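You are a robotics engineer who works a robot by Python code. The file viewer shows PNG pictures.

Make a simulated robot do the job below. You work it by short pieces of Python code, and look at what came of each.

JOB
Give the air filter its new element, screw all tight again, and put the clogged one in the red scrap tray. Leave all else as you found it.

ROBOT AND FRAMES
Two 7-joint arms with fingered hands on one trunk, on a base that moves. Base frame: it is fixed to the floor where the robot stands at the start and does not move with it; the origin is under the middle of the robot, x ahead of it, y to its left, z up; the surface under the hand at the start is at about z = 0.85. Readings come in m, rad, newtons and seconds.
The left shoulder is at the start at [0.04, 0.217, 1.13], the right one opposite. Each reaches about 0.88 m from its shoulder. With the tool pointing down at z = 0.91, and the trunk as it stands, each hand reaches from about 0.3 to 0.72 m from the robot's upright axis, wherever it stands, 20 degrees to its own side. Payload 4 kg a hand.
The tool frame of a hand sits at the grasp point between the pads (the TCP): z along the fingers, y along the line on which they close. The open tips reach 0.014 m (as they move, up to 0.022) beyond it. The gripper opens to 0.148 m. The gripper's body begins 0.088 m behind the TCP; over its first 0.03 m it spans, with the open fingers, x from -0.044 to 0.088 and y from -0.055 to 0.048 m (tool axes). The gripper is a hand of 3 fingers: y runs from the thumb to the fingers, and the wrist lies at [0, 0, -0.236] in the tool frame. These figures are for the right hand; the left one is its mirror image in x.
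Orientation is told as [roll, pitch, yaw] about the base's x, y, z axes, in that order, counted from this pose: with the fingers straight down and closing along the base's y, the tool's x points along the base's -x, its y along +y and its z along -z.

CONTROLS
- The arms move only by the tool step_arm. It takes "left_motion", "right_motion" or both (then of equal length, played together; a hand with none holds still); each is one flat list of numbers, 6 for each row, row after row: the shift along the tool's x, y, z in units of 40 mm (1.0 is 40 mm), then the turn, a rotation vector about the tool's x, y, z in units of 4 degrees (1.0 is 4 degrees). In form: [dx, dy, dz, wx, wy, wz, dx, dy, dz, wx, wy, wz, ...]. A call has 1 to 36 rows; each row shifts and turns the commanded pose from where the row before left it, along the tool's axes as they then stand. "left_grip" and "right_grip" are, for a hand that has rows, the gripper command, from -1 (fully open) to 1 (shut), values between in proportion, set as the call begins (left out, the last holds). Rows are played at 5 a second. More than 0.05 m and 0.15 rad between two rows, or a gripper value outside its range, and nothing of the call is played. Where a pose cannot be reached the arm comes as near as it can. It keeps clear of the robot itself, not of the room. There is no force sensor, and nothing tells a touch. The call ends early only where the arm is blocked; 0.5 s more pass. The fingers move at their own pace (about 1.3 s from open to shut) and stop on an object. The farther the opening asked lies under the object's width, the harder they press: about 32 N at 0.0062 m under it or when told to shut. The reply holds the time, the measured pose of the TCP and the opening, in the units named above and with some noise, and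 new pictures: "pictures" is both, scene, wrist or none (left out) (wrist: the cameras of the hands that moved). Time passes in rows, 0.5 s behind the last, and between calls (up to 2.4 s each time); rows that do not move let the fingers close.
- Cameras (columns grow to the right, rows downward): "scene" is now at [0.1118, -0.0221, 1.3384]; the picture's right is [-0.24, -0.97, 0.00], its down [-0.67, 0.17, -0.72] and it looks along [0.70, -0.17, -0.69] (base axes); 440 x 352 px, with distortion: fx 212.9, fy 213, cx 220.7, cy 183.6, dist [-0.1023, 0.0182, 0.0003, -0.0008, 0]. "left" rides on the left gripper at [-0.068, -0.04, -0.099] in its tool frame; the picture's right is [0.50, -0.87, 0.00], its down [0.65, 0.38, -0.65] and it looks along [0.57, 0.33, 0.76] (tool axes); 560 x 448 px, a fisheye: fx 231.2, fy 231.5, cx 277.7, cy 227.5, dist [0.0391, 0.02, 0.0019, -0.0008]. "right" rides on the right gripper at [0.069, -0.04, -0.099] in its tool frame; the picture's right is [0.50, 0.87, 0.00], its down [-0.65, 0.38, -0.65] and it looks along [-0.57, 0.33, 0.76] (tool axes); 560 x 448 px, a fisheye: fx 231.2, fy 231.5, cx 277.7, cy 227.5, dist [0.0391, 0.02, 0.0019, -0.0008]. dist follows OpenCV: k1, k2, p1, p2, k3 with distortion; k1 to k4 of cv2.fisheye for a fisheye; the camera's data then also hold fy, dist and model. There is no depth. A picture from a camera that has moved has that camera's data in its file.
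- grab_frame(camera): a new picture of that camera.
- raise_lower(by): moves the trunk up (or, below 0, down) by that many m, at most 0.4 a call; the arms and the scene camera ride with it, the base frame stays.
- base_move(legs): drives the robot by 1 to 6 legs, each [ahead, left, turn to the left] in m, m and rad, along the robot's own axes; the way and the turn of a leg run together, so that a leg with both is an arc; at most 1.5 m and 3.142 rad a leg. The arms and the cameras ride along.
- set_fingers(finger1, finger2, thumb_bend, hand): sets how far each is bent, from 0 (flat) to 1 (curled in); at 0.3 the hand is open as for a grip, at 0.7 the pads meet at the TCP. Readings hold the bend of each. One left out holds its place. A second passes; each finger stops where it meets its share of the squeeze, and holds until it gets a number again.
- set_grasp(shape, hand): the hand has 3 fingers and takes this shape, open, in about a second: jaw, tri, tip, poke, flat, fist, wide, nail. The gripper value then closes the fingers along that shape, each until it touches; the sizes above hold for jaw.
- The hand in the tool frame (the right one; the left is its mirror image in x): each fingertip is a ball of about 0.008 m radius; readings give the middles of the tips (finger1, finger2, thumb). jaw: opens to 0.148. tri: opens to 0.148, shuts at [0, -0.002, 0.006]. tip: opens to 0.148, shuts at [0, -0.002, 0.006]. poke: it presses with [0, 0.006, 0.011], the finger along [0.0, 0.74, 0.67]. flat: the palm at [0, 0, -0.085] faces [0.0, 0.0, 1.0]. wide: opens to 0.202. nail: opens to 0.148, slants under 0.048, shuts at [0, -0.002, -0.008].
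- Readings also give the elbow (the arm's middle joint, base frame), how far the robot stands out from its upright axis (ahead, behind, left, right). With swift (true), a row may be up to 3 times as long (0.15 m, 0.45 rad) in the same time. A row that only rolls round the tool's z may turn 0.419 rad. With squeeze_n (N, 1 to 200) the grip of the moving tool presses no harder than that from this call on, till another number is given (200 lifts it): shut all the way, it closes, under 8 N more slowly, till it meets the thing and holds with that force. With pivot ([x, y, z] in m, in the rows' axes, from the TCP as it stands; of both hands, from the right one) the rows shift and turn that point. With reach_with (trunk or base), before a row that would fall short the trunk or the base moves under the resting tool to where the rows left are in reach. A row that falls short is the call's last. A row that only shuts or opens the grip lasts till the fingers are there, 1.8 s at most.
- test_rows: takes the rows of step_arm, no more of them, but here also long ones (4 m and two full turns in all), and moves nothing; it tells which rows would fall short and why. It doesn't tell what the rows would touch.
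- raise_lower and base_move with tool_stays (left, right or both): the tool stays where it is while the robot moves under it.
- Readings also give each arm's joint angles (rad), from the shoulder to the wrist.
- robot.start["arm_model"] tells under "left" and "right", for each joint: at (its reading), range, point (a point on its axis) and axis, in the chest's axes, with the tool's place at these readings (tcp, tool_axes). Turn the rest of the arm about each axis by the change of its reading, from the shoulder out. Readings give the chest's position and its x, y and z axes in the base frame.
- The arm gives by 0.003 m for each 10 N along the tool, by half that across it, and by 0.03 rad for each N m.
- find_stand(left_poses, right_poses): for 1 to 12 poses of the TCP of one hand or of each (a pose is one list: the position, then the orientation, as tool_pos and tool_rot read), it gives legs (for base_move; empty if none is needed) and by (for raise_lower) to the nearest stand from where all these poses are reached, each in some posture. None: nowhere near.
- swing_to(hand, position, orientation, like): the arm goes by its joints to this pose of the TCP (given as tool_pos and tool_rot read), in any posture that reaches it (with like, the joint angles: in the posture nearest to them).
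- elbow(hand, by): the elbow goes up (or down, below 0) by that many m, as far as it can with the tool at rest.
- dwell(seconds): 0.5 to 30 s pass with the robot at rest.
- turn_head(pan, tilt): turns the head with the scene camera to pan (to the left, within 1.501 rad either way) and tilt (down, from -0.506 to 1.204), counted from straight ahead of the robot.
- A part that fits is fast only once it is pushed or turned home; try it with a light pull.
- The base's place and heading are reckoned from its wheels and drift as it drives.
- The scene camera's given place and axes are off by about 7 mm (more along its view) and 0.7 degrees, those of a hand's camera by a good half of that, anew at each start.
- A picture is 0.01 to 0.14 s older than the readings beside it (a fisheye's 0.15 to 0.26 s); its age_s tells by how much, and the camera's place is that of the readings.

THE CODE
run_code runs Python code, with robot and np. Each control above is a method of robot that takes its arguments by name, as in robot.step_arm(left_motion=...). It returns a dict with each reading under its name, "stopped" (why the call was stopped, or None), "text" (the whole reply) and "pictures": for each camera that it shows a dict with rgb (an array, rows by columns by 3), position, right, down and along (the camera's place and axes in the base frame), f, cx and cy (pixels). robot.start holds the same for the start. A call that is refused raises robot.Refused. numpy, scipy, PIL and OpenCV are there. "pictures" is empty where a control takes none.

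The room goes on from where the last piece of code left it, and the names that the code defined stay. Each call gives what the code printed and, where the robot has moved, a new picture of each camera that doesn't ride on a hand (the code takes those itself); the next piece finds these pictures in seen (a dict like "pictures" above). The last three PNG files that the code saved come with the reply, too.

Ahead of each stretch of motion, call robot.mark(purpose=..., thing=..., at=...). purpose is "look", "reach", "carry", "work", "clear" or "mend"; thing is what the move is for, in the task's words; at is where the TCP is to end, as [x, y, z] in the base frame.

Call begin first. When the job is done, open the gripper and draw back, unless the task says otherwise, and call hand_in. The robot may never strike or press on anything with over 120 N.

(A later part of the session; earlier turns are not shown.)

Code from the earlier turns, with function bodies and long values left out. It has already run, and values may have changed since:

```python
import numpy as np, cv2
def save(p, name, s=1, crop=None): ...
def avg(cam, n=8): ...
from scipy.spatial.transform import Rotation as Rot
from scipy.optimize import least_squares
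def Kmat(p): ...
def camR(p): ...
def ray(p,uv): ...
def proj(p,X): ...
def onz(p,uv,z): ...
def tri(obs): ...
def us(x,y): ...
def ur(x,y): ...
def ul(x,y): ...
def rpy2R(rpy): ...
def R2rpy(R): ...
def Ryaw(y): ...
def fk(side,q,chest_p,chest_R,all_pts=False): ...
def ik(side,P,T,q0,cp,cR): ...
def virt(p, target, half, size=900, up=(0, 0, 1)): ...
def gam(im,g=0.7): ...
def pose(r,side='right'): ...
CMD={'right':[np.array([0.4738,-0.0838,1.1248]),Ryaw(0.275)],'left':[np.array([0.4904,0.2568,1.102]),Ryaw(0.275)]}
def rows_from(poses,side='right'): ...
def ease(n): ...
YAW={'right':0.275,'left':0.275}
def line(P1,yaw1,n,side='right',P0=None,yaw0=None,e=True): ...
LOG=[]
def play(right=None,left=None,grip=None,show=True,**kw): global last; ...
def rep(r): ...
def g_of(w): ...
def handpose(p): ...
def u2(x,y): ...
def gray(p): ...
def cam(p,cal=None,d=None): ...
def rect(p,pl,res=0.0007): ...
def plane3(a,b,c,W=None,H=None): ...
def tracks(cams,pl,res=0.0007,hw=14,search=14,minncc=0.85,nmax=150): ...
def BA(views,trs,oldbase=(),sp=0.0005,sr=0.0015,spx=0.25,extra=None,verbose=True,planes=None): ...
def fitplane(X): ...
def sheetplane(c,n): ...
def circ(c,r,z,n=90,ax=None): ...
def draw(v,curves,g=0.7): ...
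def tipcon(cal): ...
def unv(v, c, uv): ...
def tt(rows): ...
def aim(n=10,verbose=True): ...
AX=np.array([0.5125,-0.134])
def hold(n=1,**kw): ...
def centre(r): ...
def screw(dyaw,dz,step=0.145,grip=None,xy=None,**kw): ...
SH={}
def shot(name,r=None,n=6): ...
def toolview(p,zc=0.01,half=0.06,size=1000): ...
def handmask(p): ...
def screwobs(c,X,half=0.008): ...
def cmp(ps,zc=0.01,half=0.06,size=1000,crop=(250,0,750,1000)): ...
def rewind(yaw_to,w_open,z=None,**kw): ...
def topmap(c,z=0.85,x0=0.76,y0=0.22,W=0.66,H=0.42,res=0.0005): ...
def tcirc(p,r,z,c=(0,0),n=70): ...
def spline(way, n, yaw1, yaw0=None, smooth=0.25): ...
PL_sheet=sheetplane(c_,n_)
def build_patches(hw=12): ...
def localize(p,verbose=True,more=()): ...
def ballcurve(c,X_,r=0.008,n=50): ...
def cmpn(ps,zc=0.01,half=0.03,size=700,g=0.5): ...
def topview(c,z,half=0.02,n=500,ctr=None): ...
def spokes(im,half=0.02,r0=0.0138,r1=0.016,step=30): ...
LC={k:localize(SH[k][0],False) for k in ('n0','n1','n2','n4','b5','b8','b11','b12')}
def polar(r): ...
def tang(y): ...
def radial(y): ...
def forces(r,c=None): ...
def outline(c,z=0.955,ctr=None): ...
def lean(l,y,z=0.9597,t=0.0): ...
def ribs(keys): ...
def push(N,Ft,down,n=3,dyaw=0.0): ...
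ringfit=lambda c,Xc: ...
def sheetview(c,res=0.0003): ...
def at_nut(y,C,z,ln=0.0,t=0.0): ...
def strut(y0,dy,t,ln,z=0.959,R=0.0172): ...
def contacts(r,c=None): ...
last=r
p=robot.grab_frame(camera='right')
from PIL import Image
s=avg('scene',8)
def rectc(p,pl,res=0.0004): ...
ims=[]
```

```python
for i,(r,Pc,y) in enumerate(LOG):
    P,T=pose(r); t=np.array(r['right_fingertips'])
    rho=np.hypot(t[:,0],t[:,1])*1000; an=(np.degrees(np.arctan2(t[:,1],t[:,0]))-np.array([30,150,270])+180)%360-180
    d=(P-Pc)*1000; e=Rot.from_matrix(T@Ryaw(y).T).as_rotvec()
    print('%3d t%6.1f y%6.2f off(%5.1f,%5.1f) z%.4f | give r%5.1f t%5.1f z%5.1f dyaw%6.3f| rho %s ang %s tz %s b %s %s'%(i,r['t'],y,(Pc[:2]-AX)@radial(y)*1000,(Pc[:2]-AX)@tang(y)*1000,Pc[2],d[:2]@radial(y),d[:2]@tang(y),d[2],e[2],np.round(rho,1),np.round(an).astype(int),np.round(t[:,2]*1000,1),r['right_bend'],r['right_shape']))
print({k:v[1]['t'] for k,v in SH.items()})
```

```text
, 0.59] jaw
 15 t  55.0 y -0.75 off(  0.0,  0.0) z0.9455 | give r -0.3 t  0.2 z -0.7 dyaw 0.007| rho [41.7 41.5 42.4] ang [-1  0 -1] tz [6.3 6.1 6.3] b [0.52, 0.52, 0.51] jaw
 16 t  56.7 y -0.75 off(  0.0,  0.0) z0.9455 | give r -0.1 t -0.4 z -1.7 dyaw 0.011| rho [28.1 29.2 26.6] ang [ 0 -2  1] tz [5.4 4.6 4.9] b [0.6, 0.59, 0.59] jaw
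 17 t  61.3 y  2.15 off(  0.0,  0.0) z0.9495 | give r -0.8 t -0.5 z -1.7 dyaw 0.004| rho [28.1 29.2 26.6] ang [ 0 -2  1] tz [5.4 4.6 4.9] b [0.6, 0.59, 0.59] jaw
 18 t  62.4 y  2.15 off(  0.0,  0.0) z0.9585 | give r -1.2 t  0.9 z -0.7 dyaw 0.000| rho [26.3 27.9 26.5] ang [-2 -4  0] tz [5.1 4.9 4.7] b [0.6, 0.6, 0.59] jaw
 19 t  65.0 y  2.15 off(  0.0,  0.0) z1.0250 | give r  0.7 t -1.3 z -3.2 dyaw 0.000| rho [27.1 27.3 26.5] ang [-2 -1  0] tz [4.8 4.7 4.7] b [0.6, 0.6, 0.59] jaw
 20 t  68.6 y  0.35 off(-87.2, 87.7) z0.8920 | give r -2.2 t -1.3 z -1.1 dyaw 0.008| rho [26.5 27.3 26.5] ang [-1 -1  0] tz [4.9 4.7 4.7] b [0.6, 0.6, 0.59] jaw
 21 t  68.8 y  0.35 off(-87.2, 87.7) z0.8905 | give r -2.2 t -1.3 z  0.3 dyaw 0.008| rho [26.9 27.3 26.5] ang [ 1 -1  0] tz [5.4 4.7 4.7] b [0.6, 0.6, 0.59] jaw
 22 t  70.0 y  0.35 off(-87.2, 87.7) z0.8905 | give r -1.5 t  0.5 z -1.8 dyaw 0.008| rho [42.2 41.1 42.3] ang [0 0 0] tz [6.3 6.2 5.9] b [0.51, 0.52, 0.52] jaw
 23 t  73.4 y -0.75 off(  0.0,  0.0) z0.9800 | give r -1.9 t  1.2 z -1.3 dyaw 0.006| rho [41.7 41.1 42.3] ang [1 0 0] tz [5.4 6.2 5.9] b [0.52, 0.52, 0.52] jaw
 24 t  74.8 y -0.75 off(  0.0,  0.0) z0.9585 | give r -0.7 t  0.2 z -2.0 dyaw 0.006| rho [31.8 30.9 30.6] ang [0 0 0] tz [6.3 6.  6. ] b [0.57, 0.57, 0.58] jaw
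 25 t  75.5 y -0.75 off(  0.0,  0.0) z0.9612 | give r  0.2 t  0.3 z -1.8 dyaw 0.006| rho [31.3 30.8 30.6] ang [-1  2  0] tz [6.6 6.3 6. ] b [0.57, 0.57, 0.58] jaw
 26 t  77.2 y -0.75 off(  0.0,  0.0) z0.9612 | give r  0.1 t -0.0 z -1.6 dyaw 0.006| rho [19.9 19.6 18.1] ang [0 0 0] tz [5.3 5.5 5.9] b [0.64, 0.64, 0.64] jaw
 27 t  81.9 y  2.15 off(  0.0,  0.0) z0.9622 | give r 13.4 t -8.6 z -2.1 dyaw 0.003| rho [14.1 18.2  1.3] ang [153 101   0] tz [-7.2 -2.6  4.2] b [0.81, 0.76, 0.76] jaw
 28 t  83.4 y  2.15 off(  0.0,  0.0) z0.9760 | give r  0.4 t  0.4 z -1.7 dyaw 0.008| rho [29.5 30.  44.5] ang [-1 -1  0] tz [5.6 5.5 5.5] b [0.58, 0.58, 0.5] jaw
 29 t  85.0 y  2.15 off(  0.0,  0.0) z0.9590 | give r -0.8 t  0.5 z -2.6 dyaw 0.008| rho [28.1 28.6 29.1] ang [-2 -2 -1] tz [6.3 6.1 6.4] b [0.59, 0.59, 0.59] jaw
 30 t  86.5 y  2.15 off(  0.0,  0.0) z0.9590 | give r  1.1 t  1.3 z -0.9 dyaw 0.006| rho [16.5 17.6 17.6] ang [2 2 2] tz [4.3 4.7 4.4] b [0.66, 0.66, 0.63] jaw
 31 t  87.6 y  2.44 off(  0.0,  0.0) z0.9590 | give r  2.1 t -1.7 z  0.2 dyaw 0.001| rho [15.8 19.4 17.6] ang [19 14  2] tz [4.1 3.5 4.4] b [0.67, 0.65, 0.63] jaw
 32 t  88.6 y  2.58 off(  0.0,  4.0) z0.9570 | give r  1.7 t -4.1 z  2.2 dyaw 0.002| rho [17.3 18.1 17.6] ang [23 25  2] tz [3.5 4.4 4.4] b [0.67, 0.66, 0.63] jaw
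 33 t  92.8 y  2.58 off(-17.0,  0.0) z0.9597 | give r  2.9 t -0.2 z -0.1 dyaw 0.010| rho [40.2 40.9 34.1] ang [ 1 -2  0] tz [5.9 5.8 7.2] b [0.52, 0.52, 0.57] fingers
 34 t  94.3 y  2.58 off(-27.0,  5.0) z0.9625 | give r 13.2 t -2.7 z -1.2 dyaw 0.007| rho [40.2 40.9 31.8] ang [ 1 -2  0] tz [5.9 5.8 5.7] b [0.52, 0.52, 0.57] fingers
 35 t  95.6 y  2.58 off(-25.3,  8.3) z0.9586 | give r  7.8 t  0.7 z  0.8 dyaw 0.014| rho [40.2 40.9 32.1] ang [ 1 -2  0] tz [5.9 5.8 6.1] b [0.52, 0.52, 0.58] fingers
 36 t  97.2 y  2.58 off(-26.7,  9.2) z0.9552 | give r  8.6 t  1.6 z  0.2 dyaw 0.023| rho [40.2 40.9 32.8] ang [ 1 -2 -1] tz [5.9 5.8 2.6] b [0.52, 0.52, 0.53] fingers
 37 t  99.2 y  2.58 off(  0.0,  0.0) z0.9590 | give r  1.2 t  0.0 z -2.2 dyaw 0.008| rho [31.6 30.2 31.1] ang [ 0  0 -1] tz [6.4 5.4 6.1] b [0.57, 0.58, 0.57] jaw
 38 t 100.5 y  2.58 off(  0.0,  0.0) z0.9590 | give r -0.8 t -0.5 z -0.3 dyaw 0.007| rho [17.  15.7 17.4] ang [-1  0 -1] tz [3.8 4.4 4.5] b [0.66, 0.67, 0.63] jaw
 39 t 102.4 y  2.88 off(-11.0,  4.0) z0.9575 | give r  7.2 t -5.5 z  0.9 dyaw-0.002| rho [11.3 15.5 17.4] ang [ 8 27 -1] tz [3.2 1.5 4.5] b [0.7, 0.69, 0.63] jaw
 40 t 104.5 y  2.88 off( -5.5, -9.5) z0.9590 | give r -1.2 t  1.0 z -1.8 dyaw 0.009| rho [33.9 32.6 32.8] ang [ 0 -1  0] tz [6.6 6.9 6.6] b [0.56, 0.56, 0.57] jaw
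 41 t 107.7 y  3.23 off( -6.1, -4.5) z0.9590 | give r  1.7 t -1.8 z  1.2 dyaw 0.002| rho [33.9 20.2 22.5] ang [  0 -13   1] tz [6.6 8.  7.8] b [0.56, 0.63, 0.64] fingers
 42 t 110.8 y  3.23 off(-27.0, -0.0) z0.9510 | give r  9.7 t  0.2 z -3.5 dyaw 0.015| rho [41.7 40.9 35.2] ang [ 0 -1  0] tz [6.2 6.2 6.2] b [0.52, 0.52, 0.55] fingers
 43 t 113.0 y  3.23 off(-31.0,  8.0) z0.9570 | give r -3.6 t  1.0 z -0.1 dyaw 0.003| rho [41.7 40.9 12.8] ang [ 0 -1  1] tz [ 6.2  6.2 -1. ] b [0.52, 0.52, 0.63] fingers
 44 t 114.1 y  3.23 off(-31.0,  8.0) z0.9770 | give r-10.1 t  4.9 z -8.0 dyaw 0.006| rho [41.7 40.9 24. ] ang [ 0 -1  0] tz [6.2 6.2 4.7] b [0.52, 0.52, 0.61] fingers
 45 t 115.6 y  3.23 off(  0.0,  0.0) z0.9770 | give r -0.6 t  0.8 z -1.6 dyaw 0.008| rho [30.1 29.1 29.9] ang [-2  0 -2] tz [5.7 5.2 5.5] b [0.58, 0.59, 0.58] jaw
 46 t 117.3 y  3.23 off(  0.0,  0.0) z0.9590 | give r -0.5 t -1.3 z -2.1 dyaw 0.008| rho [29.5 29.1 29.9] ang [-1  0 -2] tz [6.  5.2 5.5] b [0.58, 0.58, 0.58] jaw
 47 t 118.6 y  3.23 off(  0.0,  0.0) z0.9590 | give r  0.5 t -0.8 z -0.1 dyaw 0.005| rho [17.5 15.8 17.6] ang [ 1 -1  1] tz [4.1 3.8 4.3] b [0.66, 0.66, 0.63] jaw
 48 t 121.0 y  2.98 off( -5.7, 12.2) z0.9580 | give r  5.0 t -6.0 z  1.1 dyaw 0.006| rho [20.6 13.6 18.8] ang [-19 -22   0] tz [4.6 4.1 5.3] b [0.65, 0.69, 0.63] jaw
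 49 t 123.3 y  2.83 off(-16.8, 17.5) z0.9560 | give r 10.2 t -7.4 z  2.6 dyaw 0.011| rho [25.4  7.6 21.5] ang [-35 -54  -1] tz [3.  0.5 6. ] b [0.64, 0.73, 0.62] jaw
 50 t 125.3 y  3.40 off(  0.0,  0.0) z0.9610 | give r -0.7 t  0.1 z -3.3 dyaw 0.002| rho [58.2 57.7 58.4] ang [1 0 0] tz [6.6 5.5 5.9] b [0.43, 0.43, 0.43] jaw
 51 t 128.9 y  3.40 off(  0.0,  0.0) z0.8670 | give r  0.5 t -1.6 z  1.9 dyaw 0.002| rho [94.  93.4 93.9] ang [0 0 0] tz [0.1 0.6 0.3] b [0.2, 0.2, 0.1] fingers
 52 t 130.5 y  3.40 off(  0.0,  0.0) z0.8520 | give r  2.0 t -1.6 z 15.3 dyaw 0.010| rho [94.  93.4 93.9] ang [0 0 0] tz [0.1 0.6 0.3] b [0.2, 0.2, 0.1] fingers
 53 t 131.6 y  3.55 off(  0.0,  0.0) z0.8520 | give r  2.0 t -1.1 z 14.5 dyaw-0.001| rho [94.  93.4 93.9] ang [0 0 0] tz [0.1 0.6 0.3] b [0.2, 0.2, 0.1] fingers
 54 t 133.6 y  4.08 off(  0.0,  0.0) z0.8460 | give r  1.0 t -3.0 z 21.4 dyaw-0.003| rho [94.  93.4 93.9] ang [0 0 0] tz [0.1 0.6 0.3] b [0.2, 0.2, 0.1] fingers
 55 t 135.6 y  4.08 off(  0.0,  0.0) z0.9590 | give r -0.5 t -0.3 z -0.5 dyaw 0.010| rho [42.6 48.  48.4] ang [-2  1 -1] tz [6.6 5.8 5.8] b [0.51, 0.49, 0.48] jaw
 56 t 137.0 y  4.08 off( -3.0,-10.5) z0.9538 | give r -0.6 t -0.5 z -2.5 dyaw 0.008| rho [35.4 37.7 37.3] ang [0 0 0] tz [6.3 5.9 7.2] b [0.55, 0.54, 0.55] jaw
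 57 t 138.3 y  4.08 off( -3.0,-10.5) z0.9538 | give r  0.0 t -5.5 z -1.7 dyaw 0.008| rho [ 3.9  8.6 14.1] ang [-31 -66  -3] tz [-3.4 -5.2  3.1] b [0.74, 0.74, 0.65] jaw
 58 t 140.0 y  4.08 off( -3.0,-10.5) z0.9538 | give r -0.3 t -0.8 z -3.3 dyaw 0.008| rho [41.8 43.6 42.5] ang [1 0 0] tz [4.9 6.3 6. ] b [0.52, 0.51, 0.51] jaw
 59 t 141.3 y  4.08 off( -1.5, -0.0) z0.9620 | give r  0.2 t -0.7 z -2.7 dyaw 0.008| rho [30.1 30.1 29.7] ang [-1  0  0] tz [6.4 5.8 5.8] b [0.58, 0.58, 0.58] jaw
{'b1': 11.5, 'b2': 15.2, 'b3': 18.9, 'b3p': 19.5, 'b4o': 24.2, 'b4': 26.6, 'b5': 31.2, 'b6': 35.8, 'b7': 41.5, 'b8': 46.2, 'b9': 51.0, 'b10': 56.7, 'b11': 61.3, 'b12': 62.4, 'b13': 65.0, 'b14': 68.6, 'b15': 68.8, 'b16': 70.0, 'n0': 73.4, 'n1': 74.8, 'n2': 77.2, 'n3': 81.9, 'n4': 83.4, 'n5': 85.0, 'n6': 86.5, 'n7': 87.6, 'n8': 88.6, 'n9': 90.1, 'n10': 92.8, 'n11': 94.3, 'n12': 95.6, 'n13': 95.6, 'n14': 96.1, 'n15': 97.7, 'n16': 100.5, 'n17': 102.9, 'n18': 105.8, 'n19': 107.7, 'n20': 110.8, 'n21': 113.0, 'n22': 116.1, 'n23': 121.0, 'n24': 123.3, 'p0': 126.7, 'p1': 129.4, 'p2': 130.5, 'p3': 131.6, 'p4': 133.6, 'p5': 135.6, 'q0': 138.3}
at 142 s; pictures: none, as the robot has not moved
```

```python
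for i,(r,Pc,y) in enumerate(LOG):
    if not(i<15 or i in (27,33,34,35,36,39,42,44,48,49,52,53,54,57)): continue
    P,T=pose(r); t=np.array(r['right_fingertips'])
    rho=np.hypot(t[:,0],t[:,1])*1000; an=(np.degrees(np.arctan2(t[:,1],t[:,0]))-np.array([30,150,270])+180)%360-180
    d=(P-Pc)*1000; e=Rot.from_matrix(T@Ryaw(y).T).as_rotvec()
    print('%3d t%6.1f y%6.2f z%.4f | give xyz %s rot %s| rho %s ang %s tz %s q %s'%(i,r['t'],y,Pc[2],np.round(d,1),np.round(e,3),np.round(rho,1),np.round(an).astype(int),np.round(t[:,2]*1000,1),r['right_joint angles']))
print(robot.start['arm_model']['right'])
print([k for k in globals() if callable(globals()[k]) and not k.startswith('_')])
```

```text
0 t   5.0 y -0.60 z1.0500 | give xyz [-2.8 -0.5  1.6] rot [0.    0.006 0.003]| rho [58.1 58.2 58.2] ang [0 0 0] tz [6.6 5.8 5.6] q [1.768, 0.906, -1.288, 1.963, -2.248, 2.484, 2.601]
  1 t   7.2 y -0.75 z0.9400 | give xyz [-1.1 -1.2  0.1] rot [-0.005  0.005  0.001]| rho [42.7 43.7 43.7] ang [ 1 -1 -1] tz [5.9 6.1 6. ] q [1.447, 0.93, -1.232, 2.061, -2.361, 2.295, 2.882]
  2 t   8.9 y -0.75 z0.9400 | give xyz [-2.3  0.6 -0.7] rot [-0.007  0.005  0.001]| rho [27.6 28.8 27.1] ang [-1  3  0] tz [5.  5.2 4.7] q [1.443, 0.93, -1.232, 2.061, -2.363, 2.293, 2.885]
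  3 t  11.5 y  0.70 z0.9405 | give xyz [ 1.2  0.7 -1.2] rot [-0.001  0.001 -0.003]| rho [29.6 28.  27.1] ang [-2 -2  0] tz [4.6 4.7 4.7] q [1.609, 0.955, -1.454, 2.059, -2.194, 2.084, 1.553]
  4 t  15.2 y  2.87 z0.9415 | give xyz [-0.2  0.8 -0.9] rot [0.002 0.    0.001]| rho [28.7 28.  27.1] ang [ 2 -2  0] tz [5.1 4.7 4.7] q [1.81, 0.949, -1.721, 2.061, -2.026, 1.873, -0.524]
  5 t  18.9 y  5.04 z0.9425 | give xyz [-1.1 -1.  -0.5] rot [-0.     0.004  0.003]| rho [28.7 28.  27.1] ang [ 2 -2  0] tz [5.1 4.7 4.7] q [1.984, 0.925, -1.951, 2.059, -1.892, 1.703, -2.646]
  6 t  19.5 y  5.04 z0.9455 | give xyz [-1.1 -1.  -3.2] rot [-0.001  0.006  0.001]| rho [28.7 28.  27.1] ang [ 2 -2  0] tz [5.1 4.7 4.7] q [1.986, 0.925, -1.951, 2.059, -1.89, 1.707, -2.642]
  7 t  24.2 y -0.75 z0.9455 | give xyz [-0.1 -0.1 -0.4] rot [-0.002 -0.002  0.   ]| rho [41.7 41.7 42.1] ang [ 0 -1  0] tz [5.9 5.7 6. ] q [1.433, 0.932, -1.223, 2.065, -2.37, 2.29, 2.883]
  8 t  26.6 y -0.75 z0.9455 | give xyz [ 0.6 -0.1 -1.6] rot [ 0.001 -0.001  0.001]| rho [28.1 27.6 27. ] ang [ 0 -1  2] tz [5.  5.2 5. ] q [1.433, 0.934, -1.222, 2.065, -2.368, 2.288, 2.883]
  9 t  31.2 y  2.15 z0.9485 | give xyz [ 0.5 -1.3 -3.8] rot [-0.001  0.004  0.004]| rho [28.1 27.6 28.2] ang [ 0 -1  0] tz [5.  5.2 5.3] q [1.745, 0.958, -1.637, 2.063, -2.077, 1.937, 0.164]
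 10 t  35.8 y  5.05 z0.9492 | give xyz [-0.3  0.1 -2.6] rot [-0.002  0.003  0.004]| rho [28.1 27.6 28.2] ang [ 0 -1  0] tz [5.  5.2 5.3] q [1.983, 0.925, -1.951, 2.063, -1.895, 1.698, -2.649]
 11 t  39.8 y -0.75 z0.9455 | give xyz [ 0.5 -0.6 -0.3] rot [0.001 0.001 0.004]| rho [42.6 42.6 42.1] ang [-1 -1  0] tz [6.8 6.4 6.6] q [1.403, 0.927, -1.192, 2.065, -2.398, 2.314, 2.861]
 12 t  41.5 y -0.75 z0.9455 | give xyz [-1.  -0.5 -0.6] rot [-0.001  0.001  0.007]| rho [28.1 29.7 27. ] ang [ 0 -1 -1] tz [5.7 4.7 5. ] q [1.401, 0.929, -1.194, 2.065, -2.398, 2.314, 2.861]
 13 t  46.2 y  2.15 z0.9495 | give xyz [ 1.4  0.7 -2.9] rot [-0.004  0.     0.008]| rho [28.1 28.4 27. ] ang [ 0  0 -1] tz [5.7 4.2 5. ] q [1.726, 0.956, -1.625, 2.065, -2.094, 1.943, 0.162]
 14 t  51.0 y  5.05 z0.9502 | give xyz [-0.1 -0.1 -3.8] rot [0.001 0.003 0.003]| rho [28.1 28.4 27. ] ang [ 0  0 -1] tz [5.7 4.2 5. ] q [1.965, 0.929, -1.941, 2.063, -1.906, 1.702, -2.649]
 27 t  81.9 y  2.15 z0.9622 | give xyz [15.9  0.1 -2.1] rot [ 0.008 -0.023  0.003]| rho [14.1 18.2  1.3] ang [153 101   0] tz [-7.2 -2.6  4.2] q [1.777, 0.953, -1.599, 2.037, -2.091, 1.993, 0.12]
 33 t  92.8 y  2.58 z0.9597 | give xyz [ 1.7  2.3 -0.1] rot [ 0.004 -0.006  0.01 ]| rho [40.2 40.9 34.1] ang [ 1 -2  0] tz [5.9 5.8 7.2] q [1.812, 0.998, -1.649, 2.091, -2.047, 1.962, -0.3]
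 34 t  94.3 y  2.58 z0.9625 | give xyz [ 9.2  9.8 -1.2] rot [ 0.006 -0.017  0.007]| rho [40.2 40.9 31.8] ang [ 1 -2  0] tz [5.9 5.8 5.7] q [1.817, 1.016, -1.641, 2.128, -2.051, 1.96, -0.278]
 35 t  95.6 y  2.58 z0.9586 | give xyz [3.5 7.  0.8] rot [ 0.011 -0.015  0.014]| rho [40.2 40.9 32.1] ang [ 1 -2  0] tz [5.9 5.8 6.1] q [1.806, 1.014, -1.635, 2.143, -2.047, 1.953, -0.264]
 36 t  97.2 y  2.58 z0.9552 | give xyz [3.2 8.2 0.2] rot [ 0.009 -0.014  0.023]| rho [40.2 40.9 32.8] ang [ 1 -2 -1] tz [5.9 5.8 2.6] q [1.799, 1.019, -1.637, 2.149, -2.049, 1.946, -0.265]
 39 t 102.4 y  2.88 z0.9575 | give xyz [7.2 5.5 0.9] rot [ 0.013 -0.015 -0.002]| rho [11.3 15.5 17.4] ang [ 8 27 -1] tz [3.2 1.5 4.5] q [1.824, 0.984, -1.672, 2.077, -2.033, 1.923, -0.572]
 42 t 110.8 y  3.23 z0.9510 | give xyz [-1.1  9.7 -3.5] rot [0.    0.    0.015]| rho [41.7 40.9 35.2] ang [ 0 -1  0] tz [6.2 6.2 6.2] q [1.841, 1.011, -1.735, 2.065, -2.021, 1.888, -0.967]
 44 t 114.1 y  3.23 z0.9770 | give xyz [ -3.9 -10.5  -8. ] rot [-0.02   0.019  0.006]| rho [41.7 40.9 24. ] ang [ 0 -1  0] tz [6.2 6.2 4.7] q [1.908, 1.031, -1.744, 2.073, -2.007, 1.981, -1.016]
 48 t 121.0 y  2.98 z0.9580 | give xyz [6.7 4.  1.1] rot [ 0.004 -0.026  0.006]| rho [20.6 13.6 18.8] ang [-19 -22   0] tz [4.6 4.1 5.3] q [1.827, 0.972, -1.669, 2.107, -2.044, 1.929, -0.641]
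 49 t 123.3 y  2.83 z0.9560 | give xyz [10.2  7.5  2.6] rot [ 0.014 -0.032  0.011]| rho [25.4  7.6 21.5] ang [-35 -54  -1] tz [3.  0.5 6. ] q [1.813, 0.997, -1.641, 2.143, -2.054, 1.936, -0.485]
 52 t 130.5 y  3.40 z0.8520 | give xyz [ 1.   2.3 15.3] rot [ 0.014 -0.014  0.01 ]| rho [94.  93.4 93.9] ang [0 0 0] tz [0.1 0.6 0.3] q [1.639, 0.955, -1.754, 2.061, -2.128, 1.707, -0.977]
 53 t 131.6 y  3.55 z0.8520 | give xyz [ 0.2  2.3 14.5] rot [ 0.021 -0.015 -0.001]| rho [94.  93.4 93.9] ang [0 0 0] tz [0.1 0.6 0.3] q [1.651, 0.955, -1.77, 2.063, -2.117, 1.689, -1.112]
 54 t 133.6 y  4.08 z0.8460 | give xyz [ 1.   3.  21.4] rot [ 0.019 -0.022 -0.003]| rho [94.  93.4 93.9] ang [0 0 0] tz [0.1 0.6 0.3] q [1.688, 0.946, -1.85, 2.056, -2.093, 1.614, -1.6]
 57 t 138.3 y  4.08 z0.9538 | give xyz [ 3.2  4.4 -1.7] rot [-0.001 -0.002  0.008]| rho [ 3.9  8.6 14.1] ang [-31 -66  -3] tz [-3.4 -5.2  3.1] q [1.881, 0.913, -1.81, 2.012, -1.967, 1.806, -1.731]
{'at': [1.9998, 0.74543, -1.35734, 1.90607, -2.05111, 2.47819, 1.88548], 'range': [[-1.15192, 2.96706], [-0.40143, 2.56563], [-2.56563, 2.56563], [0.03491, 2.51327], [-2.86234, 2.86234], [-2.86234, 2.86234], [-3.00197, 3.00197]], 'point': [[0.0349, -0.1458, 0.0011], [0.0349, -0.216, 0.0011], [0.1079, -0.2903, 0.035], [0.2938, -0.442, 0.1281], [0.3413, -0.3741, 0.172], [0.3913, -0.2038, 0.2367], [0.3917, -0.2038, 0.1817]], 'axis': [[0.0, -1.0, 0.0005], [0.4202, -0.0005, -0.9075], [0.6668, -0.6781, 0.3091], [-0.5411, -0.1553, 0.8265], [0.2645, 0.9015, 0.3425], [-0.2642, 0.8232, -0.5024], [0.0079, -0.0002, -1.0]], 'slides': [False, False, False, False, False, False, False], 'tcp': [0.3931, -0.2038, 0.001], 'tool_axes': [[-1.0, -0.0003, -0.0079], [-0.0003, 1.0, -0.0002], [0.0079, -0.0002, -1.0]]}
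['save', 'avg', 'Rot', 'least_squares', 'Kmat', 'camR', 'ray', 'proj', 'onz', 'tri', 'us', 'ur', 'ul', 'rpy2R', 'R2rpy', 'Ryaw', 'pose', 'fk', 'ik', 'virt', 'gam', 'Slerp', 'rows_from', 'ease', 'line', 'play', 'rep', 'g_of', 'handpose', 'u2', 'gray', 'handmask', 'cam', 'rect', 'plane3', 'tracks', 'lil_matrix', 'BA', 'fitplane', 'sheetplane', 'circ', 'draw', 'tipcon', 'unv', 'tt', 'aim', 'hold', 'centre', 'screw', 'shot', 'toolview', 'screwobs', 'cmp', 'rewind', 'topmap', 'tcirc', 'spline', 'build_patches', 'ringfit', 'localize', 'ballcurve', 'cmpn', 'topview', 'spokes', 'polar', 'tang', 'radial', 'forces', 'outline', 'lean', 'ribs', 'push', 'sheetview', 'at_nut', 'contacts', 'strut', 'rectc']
at 142 s; pictures: none, as the robot has not moved
```

```python
AM=robot.start['arm_model']['right']
def jac(q,r):
    Rc=np.array(r['chest axes']).T; pc=np.array(r['chest position'])
    R=np.eye(3); t=np.zeros(3); ax=[];pt=[]
    for i in range(7):
        a=np.array(AM['axis'][i]); p=np.array(AM['point'][i]); ax.append(R@a); pt.append(R@p+t)
        Ri=Rot.from_rotvec(a*(q[i]-AM['at'][i])).as_matrix(); t=t+R@(p-Ri@p); R=R@Ri
    tcp=R@np.array(AM['tcp'])+t
    J=np.array([np.r_[Rc@np.cross(a,tcp-p),Rc@a] for a,p in zip(ax,pt)]).T
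    return J
cases=[27,33,34,35,36,39,42,44,48,49,52,53,54,57]
free=[22,23,24,25,28,29,37,40,45,46,50,55,56,58,59]
def dev(i):
    r,Pc,y=LOG[i]; P,T=pose(r); return np.r_[P-Pc,Rot.from_matrix(T@Ryaw(y).T).as_rotvec()]
D0=np.array([dev(i) for i in free]); print('free mean',np.round(D0.mean(0)*1000,1),'sd',np.round(D0.std(0)*1000,1))
J0=jac(AM['at'],robot.start)
def contact_pt(i):
    r=LOG[i][0]; P,T=pose(r)
    z=0.955 if i in(52,53,54) else 0.95
    return np.r_[AX,z]-P
def Cmat(lk,J): return J@np.diag(np.exp(-lk))@J.T
def resid(x,show=False):
    lk=x[:7]; out=[]
    C0=Cmat(lk,J0); out+= [(np.log(C0[2,2]/3e-4))/0.15,(np.log((C0[0,0]+C0[1,1])/2/1.5e-4))/0.25]
    out+=list((lk-np.log([1500,1500,1000,1000,400,400,100]))/1.5)
    for n,i in enumerate(cases):
        F=x[7+4*n:10+4*n]; tz=x[10+4*n]; J=jac(LOG[i][0]['right_joint angles'],LOG[i][0])
        W=np.r_[F,np.cross(contact_pt(i),F)+[0,0,tz]]
        e=(Cmat(lk,J)@W+D0.mean(0)-dev(i))/np.r_[0.001,0.001,0.001,0.004,0.004,0.004]
        out+=list(e)+[tz/0.3]
        if show:
            y=LOG[i][2]; print(i,'F r %.0f t %.0f z %.0f  tz %.2f'%(F[:2]@radial(y),F[:2]@tang(y),F[2],tz),np.round(e,1))
    return np.array(out)
x0=np.r_[np.log([1500,1500,1000,1000,400,400,100]),np.zeros(4*len(cases))]
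sol=least_squares(resid,x0); LK=sol.x[:7]; print('k',np.exp(LK).round()); print(resid(sol.x,True)[:2].round(2), 2*sol.cost)
print('start C mm/10N',np.round(Cmat(LK,J0)[:3,:3]*1e4,2),'rot',np.round(np.diag(Cmat(LK,J0))[3:],4))
Jn=jac(last['right_joint angles'],last); print('now C mm/10N',np.round(Cmat(LK,Jn)[:3,:3]*1e4,2))
```

```text
free mean [ 0.3  0.1 -2.1 -1.9  2.   7.5] sd [0.9 0.7 0.7 2.7 1.7 1.8]
k [ 721.  657.  524.  715. 1030.  628.    8.]
27 F r 77 t -39 z -44  tz 0.23 [-0.9 -0.4 -0.5  0.3 -1.5 -0.1]
33 F r 9 t 0 z 1  tz -0.02 [ 0.2  0.1  0.2 -0.4  0.2  0. ]
34 F r 70 t -18 z -41  tz -0.06 [-0.7 -0.3 -0.6  0.9 -1.1  0. ]
35 F r 32 t 2 z -8  tz -0.38 [ 0.5 -0.3  0.3 -0.7  0.2  0.1]
36 F r 37 t 4 z -12  tz -0.48 [ 0.5 -0.5  0.2 -0.5  0.1  0.2]
39 F r 31 t -26 z -16  tz 0.01 [-0.3 -0.  -0.1 -0.9 -1.  -0. ]
42 F r 47 t -8 z -22  tz -0.07 [ 0.1  0.   0.  -0.2  0.   0. ]
44 F r -44 t 15 z 6  tz 0.16 [ 0.2  0.3  0.2  1.6  1.6 -0.1]
48 F r 21 t -30 z -12  tz -0.13 [0.6 0.  0.3 1.4 1.7 0.1]
49 F r 45 t -38 z -21  tz -0.22 [ 0.3 -0.1  0.2  0.4  0.6  0.1]
52 F r -17 t 77 z 84  tz 0.10 [-0.5 -0.2 -0.5  0.7 -1.1 -0. ]
53 F r -4 t 80 z 84  tz -0.00 [-0.1  0.1  0.1 -0.9 -0.5 -0. ]
54 F r 45 t 100 z 119  tz 0.09 [-0.3 -0.2 -0.5  1.3 -0.6 -0. ]
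57 F r -1 t -25 z -16  tz -0.00 [-0.7 -0.3 -0.5  0.9 -1.  -0. ]
[0.35 0.53] 40.966764084689295
start C mm/10N [[ 1.48 -0.03  0.28]
 [-0.03  1.95  0.48]
 [ 0.28  0.48  3.16]] rot [0.0017 0.0042 0.1258]
now C mm/10N [[2.57 0.35 1.64]
 [0.35 2.65 1.41]
 [1.64 1.41 3.65]]
at 142 s; pictures: none, as the robot has not moved
```

```python
AMr=AM; AM=robot.start['arm_model']
def jac(q,r):
    Rc=np.array(r['chest axes']).T; R=np.eye(3); t=np.zeros(3); ax=[];pt=[]
    for i in range(7):
        a=np.array(AMr['axis'][i]); p=np.array(AMr['point'][i]); ax.append(R@a); pt.append(R@p+t)
        Ri=Rot.from_rotvec(a*(q[i]-AMr['at'][i])).as_matrix(); t=t+R@(p-Ri@p); R=R@Ri
    tcp=R@np.array(AMr['tcp'])+t
    return np.array([np.r_[Rc@np.cross(a,tcp-p),Rc@a] for a,p in zip(ax,pt)]).T
OFF=np.array([0.0003,0.0001,-0.0021])
def Cnow(): return Cmat(LK,jac(last['right_joint angles'],last))[:3,:3]
def state(name=None,sgn=1):
    p=avg('right',10); P,T=handpose(p); y=YAW['right']
    if name: SH[name]=(p,last,CMD['right'][0].copy(),y)
    q=np.array(last['right_fingertips'][2]); tip=P+T@q; e=tip[:2]-AX; R=np.linalg.norm(e); n=-e/R; t=np.array([n[1],-n[0]])
    F=-np.linalg.solve(Cnow(),P-CMD['right'][0]-OFF)   # on the nut
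    ang=np.degrees(np.arctan2(e@tang(y),e@radial(y)))
    print('thumb: R %.1f ang %.0f zmap %.4f rho %.1f tz %.1f b %.2f | on nut: N %.0f Ft(ccw) %.0f down %.0f |F| %.0f | thumb radial %.0f | dP'%(R*1000,ang,tip[2]-0.0018,-q[1]*1000,q[2]*1000,last['right_bend'][2],F[:2]@n,F[:2]@t,-F[2],np.linalg.norm(F),-F[:2]@radial(y)),np.round((P-CMD['right'][0]-OFF)*1000,1))
    return dict(P=P,T=T,n=n,t=t,F=F,tip=tip,p=p)
def target(s,N,Ft,down,adv=0.0,kc=(10e3,6e3)):
    F=np.r_[N*s['n']+Ft*s['t'],-down]; dF=F-s['F']
    return s['P']+np.r_[dF[:2]/kc[0]+adv*s['t'],dF[2]/kc[1]]-OFF+Cnow()@F
s=state()
y=YAW['right']; q=np.array(last['right_fingertips'][2]); T=Ryaw(y)
a=np.radians(-30); u=np.cos(a)*radial(y)+np.sin(a)*tang(y)
def hand_for(R,zmap): return np.r_[AX+R*u,zmap+0.0018]-T@q-OFF
W1=hand_for(0.0235,0.9512)
n=-u; t=np.array([n[1],-n[0]]); print('t check',t@tang(y))
F=np.r_[35*n+8*t,-10]
W2=hand_for(0.0175,0.9505)+Cnow()@F
print(CMD['right'][0],W1,W2)
robot.mark(purpose='work',thing='knurled nut of the air filter',at=[float(v) for v in W2])
r=play(line(W1,y,2,e=False)+line(W2,y,4,P0=W1,e=False))
s=state('r1')
save(gam(toolview(s['p'],half=0.04)['rgb'],0.6),'a.png')
```

```text
thumb: R 24.6 ang 3 zmap 0.9505 rho 26.2 tz 6.6 b 0.60 | on nut: N 1 Ft(ccw) -8 down 2 |F| 8 | thumb radial 1 | dP [-1.2 -1.5 -1. ]
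t check 0.8660254037844388
[ 0.5137 -0.1349  0.962 ] [ 0.5235 -0.1287  0.9617] [ 0.5247 -0.1447  0.9535]
t 144.0 stopped None | P [ 0.5179 -0.1396  0.9528] yaw cmd 4.075 dP mm [-6.8  5.1 -0.7] dR [0.002 0.01  0.011]
   w 0.0306 bend [0.61, 0.61, 0.6] tips [[0.0204, 0.0124, 0.0053], [-0.0217, 0.0115, 0.0061], [-0.0005, -0.0281, 0.0076]] q [1.89, 0.955, -1.822, 2.019, -1.96, 1.815, -1.777]
thumb: R 18.6 ang 3 zmap 0.9423 rho 28.1 tz 7.6 b 0.60 | on nut: N 30 Ft(ccw) 2 down 4 |F| 30 | thumb radial 30 | dP [-4.9  4.8  0.1]
at 144 s; pictures: scene, a.png
```

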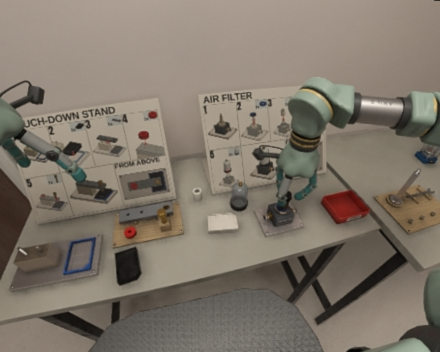

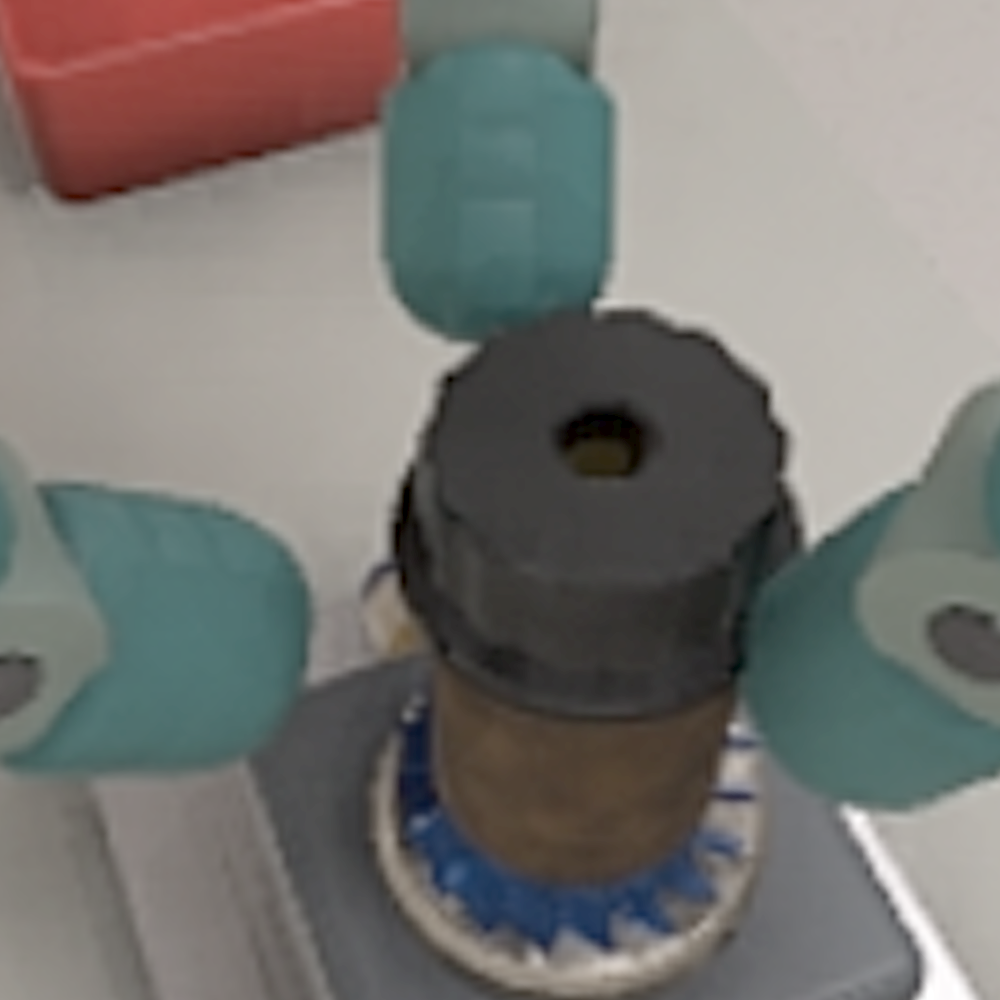

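```python
LC['r1']=localize(SH['r1'][0])
contacts(last,LC['r1'])
Image.fromarray(ribs(['n10','n22','p5','r1'])).save('a.png')
Image.fromarray(np.hstack([topview(LC[k],0.955) for k in ['n22','p5','r1']])).save('b.png')
```

```text
loc: n 31 screws [0.92, 0.36, 0.88] [0.27 0.83] med 0.11 | hand [ 0.5206 -0.1396  0.952 ] tilt [0.0031 0.0091] yaw -2.1973 | hand-axis mm [ 6.72 -5.56]
   nut in tool [ 0.6 -8.7] R 28.9 lead -15 z 0.9447 | R 30.0 lead 14 z 0.9441 | R 19.5 lead 2 z 0.9429
at 144 s; pictures: a.png, b.png
```

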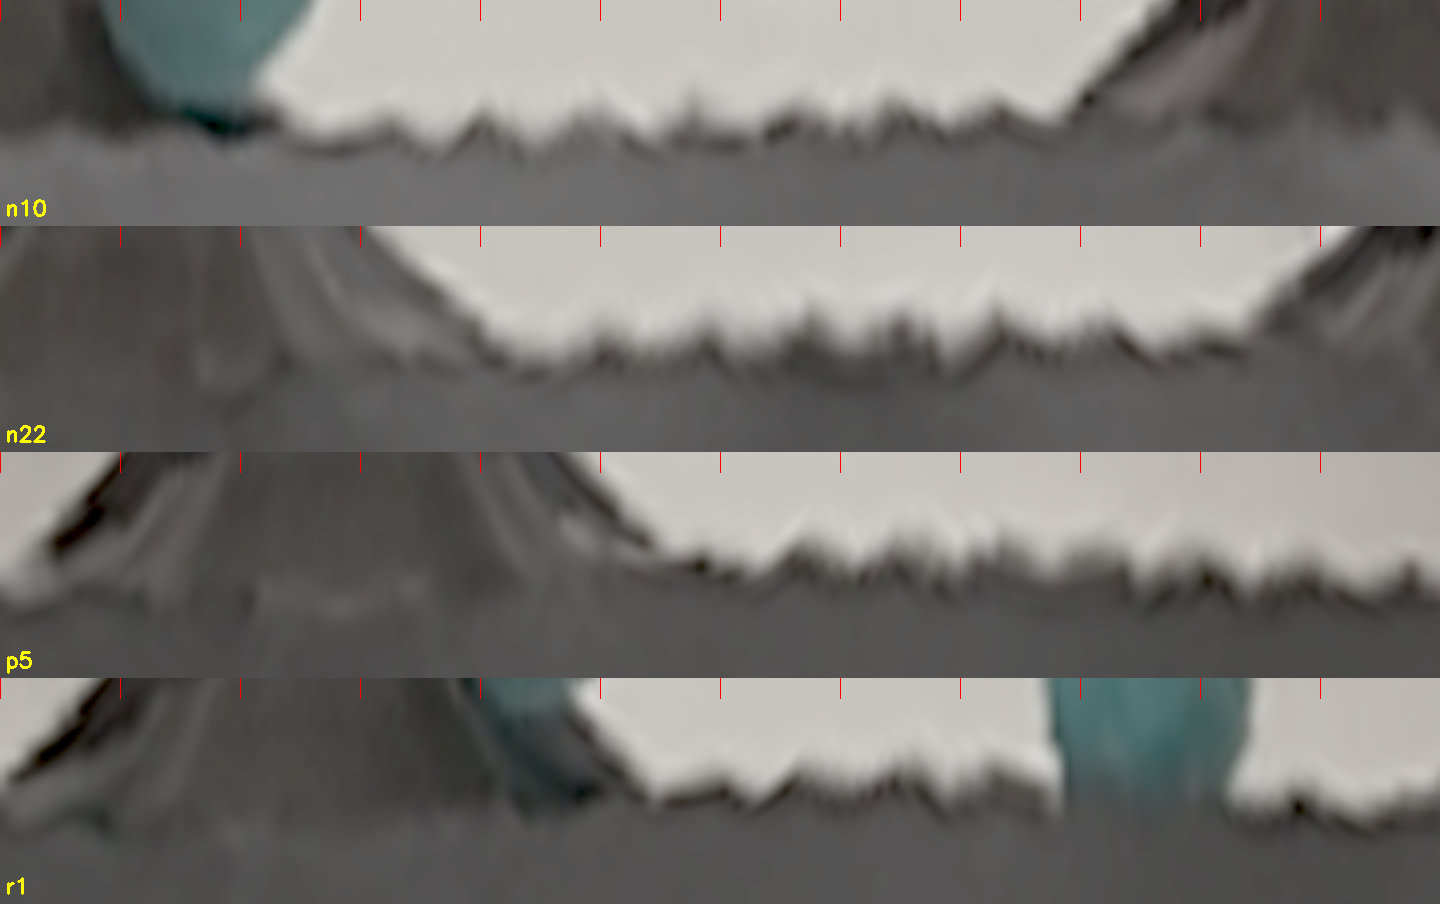

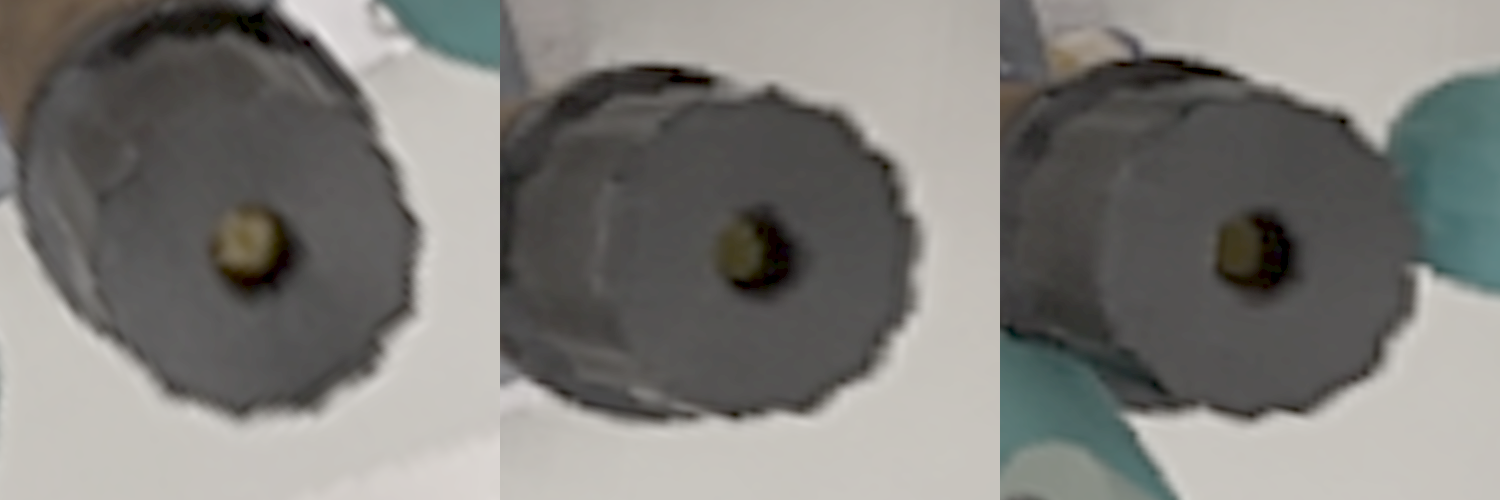

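```python
def ballrows(B1,y1,n,B0=None,y0=None,q=None):
    q=np.array(last['right_fingertips'][2]) if q is None else q
    y0=YAW['right'] if y0 is None else y0
    B0=CMD['right'][0]+Ryaw(y0)@q if B0 is None else B0
    return [(B0+(B1-B0)*k-Ryaw(y0+(y1-y0)*k)@q,y0+(y1-y0)*k) for k in np.arange(1,n+1)/n]
def Bcmd(): return CMD['right'][0]+Ryaw(YAW['right'])@np.array(last['right_fingertips'][2])
B0=Bcmd(); y0=YAW['right']; n=np.r_[s['n'],0]
B1=B0+[0,0,0.0082]+0.001*n; B2=B1+0.0095*n
rows=ballrows(B1,y0+0.5,4)+ballrows(B2,y0+0.5,3,B0=B1,y0=y0+0.5)
robot.mark(purpose='work',thing='knurled nut of the air filter',at=[float(v) for v in rows[-1][0]])
r=play(rows)
s=state('r2'); LC['r2']=localize(s['p']); contacts(last,LC['r2'])
save(gam(toolview(s['p'],half=0.04)['rgb'],0.6),'a.png')
Image.fromarray(ribs(['n22','p5','r1','r2'])).save('b.png')
```

```text
t 146.1 stopped None | P [ 0.5295 -0.1301  0.9588] yaw cmd 4.575 dP mm [-9.   7.5 -2.9] dR [-0.002  0.022 -0.001]
   w 0.0346 bend [0.61, 0.61, 0.57] tips [[0.0204, 0.0124, 0.0053], [-0.0217, 0.0115, 0.0061], [-0.0003, -0.0327, 0.0061]] q [1.927, 0.911, -1.866, 1.951, -1.913, 1.794, -2.292]
thumb: R 16.1 ang -17 zmap 0.9524 rho 32.7 tz 6.1 b 0.57 | on nut: N 45 Ft(ccw) 0 down 10 |F| 46 | thumb radial 43 | dP [-8.3  6.   0.1]
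loc: n 19 screws [0.89, 0.62, 0.87] [0.51 0.43] med 0.15 | hand [ 0.5299 -0.1305  0.9594] tilt [-0.0005  0.0241] yaw -1.7048 | hand-axis mm [15.98  3.6 ]
   nut in tool [ -5.7 -15.2] R 38.0 lead -15 z 0.9519 | R 31.2 lead 31 z 0.9513 | R 18.3 lead -18 z 0.9523
at 146 s; pictures: scene, a.png, b.png
```

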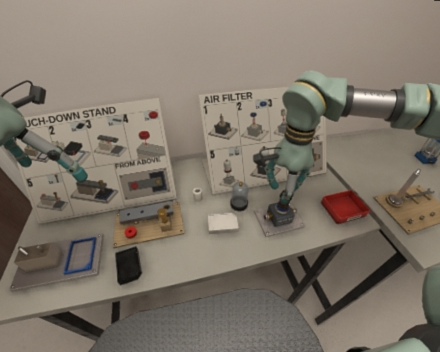

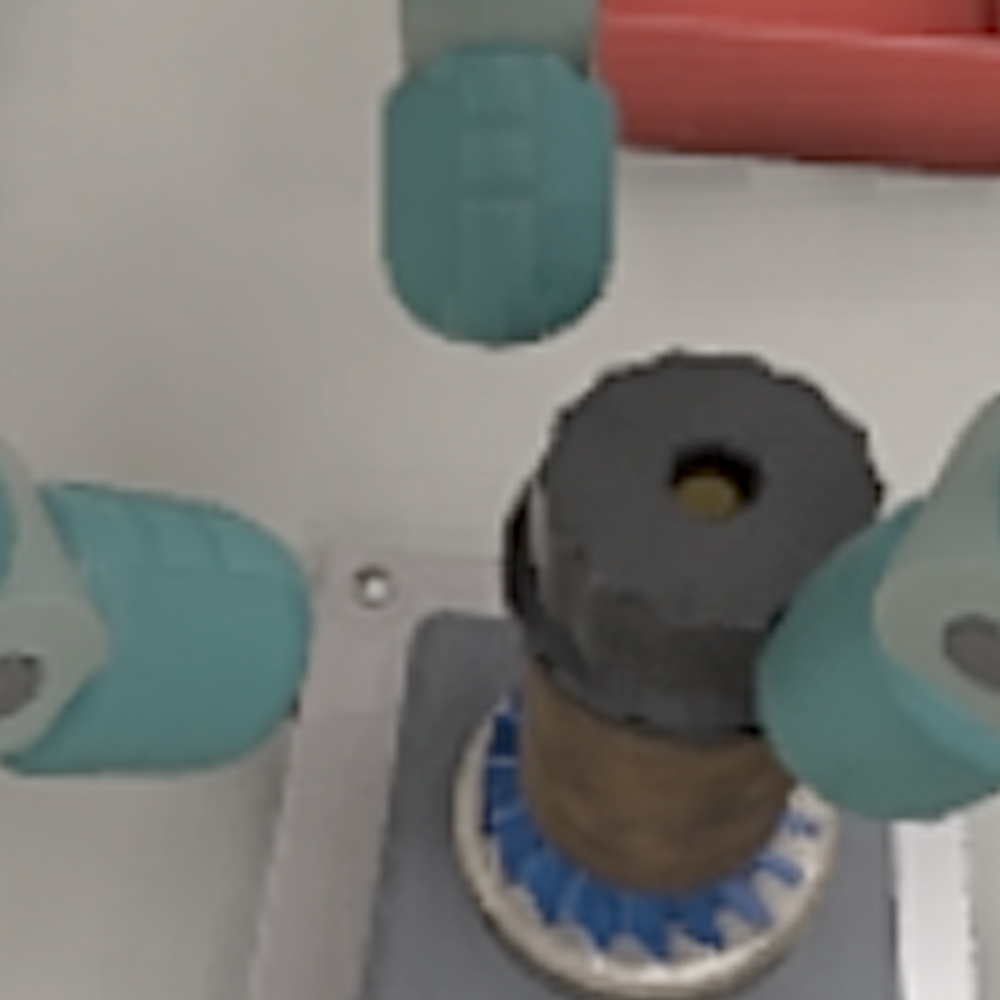

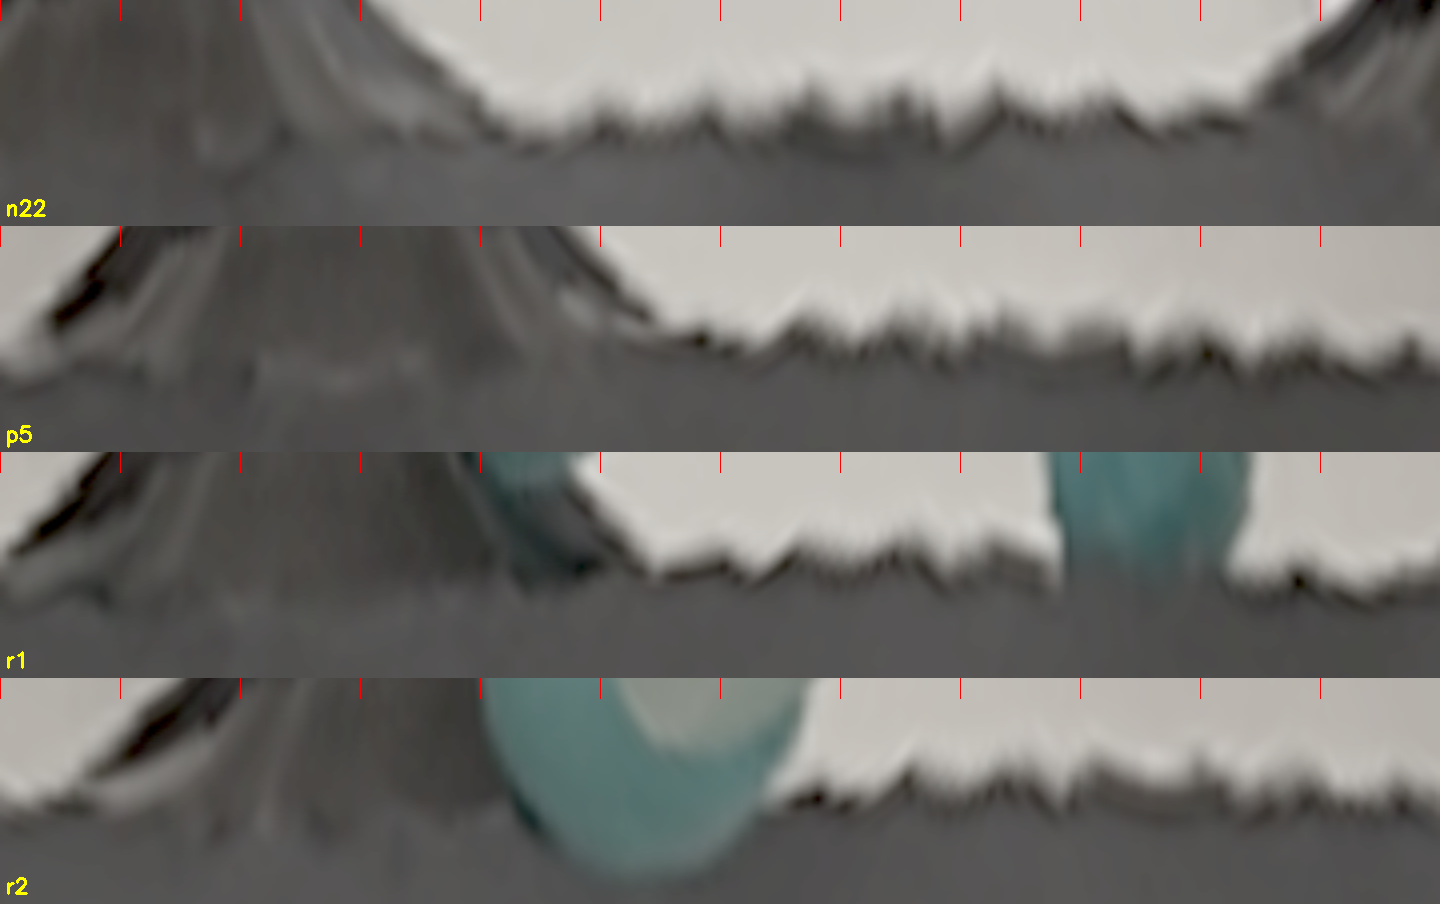

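```python
B0=Bcmd(); y0=YAW['right']; n=np.r_[s['n'],0]; t=np.r_[s['t'],0]
B1=B0+[0,0,-0.009]+0.003*n-0.001*t
rows=ballrows(B1,y0+0.3,3)
robot.mark(purpose='work',thing='knurled nut of the air filter',at=[float(v) for v in rows[-1][0]])
r=play(rows)
s=state('r3'); LC['r3']=localize(s['p']); contacts(last,LC['r3'])
save(gam(toolview(s['p'],half=0.04)['rgb'],0.6),'a.png')
```

```text
t 147.4 stopped None | P [ 0.5277 -0.1227  0.9584] yaw cmd 4.875 dP mm [-13.7   5.4   5.7] dR [-0.003  0.041 -0.005]
   w 0.0329 bend [0.61, 0.61, 0.59] tips [[0.0204, 0.0124, 0.0053], [-0.0217, 0.0115, 0.0061], [-0.0002, -0.0302, 0.0065]] q [1.929, 0.878, -1.887, 1.92, -1.88, 1.773, -2.583]
thumb: R 15.6 ang -36 zmap 0.9501 rho 30.2 tz 6.5 b 0.59 | on nut: N 72 Ft(ccw) -38 down 51 |F| 96 | thumb radial 81 | dP [-13.1   5.9   6.7]
loc: n 45 screws [0.84, 0.46, 0.89] [0.38 0.29] med 0.07 | hand [ 0.5302 -0.1218  0.9582] tilt [0.0001 0.038 ] yaw -1.4162 | hand-axis mm [16.25 12.29]
   nut in tool [ -9.7 -17.7] R 42.6 lead -14 z 0.9508 | R 31.6 lead 40 z 0.9497 | R 15.6 lead -38 z 0.9510
at 147 s; pictures: scene, a.png
```

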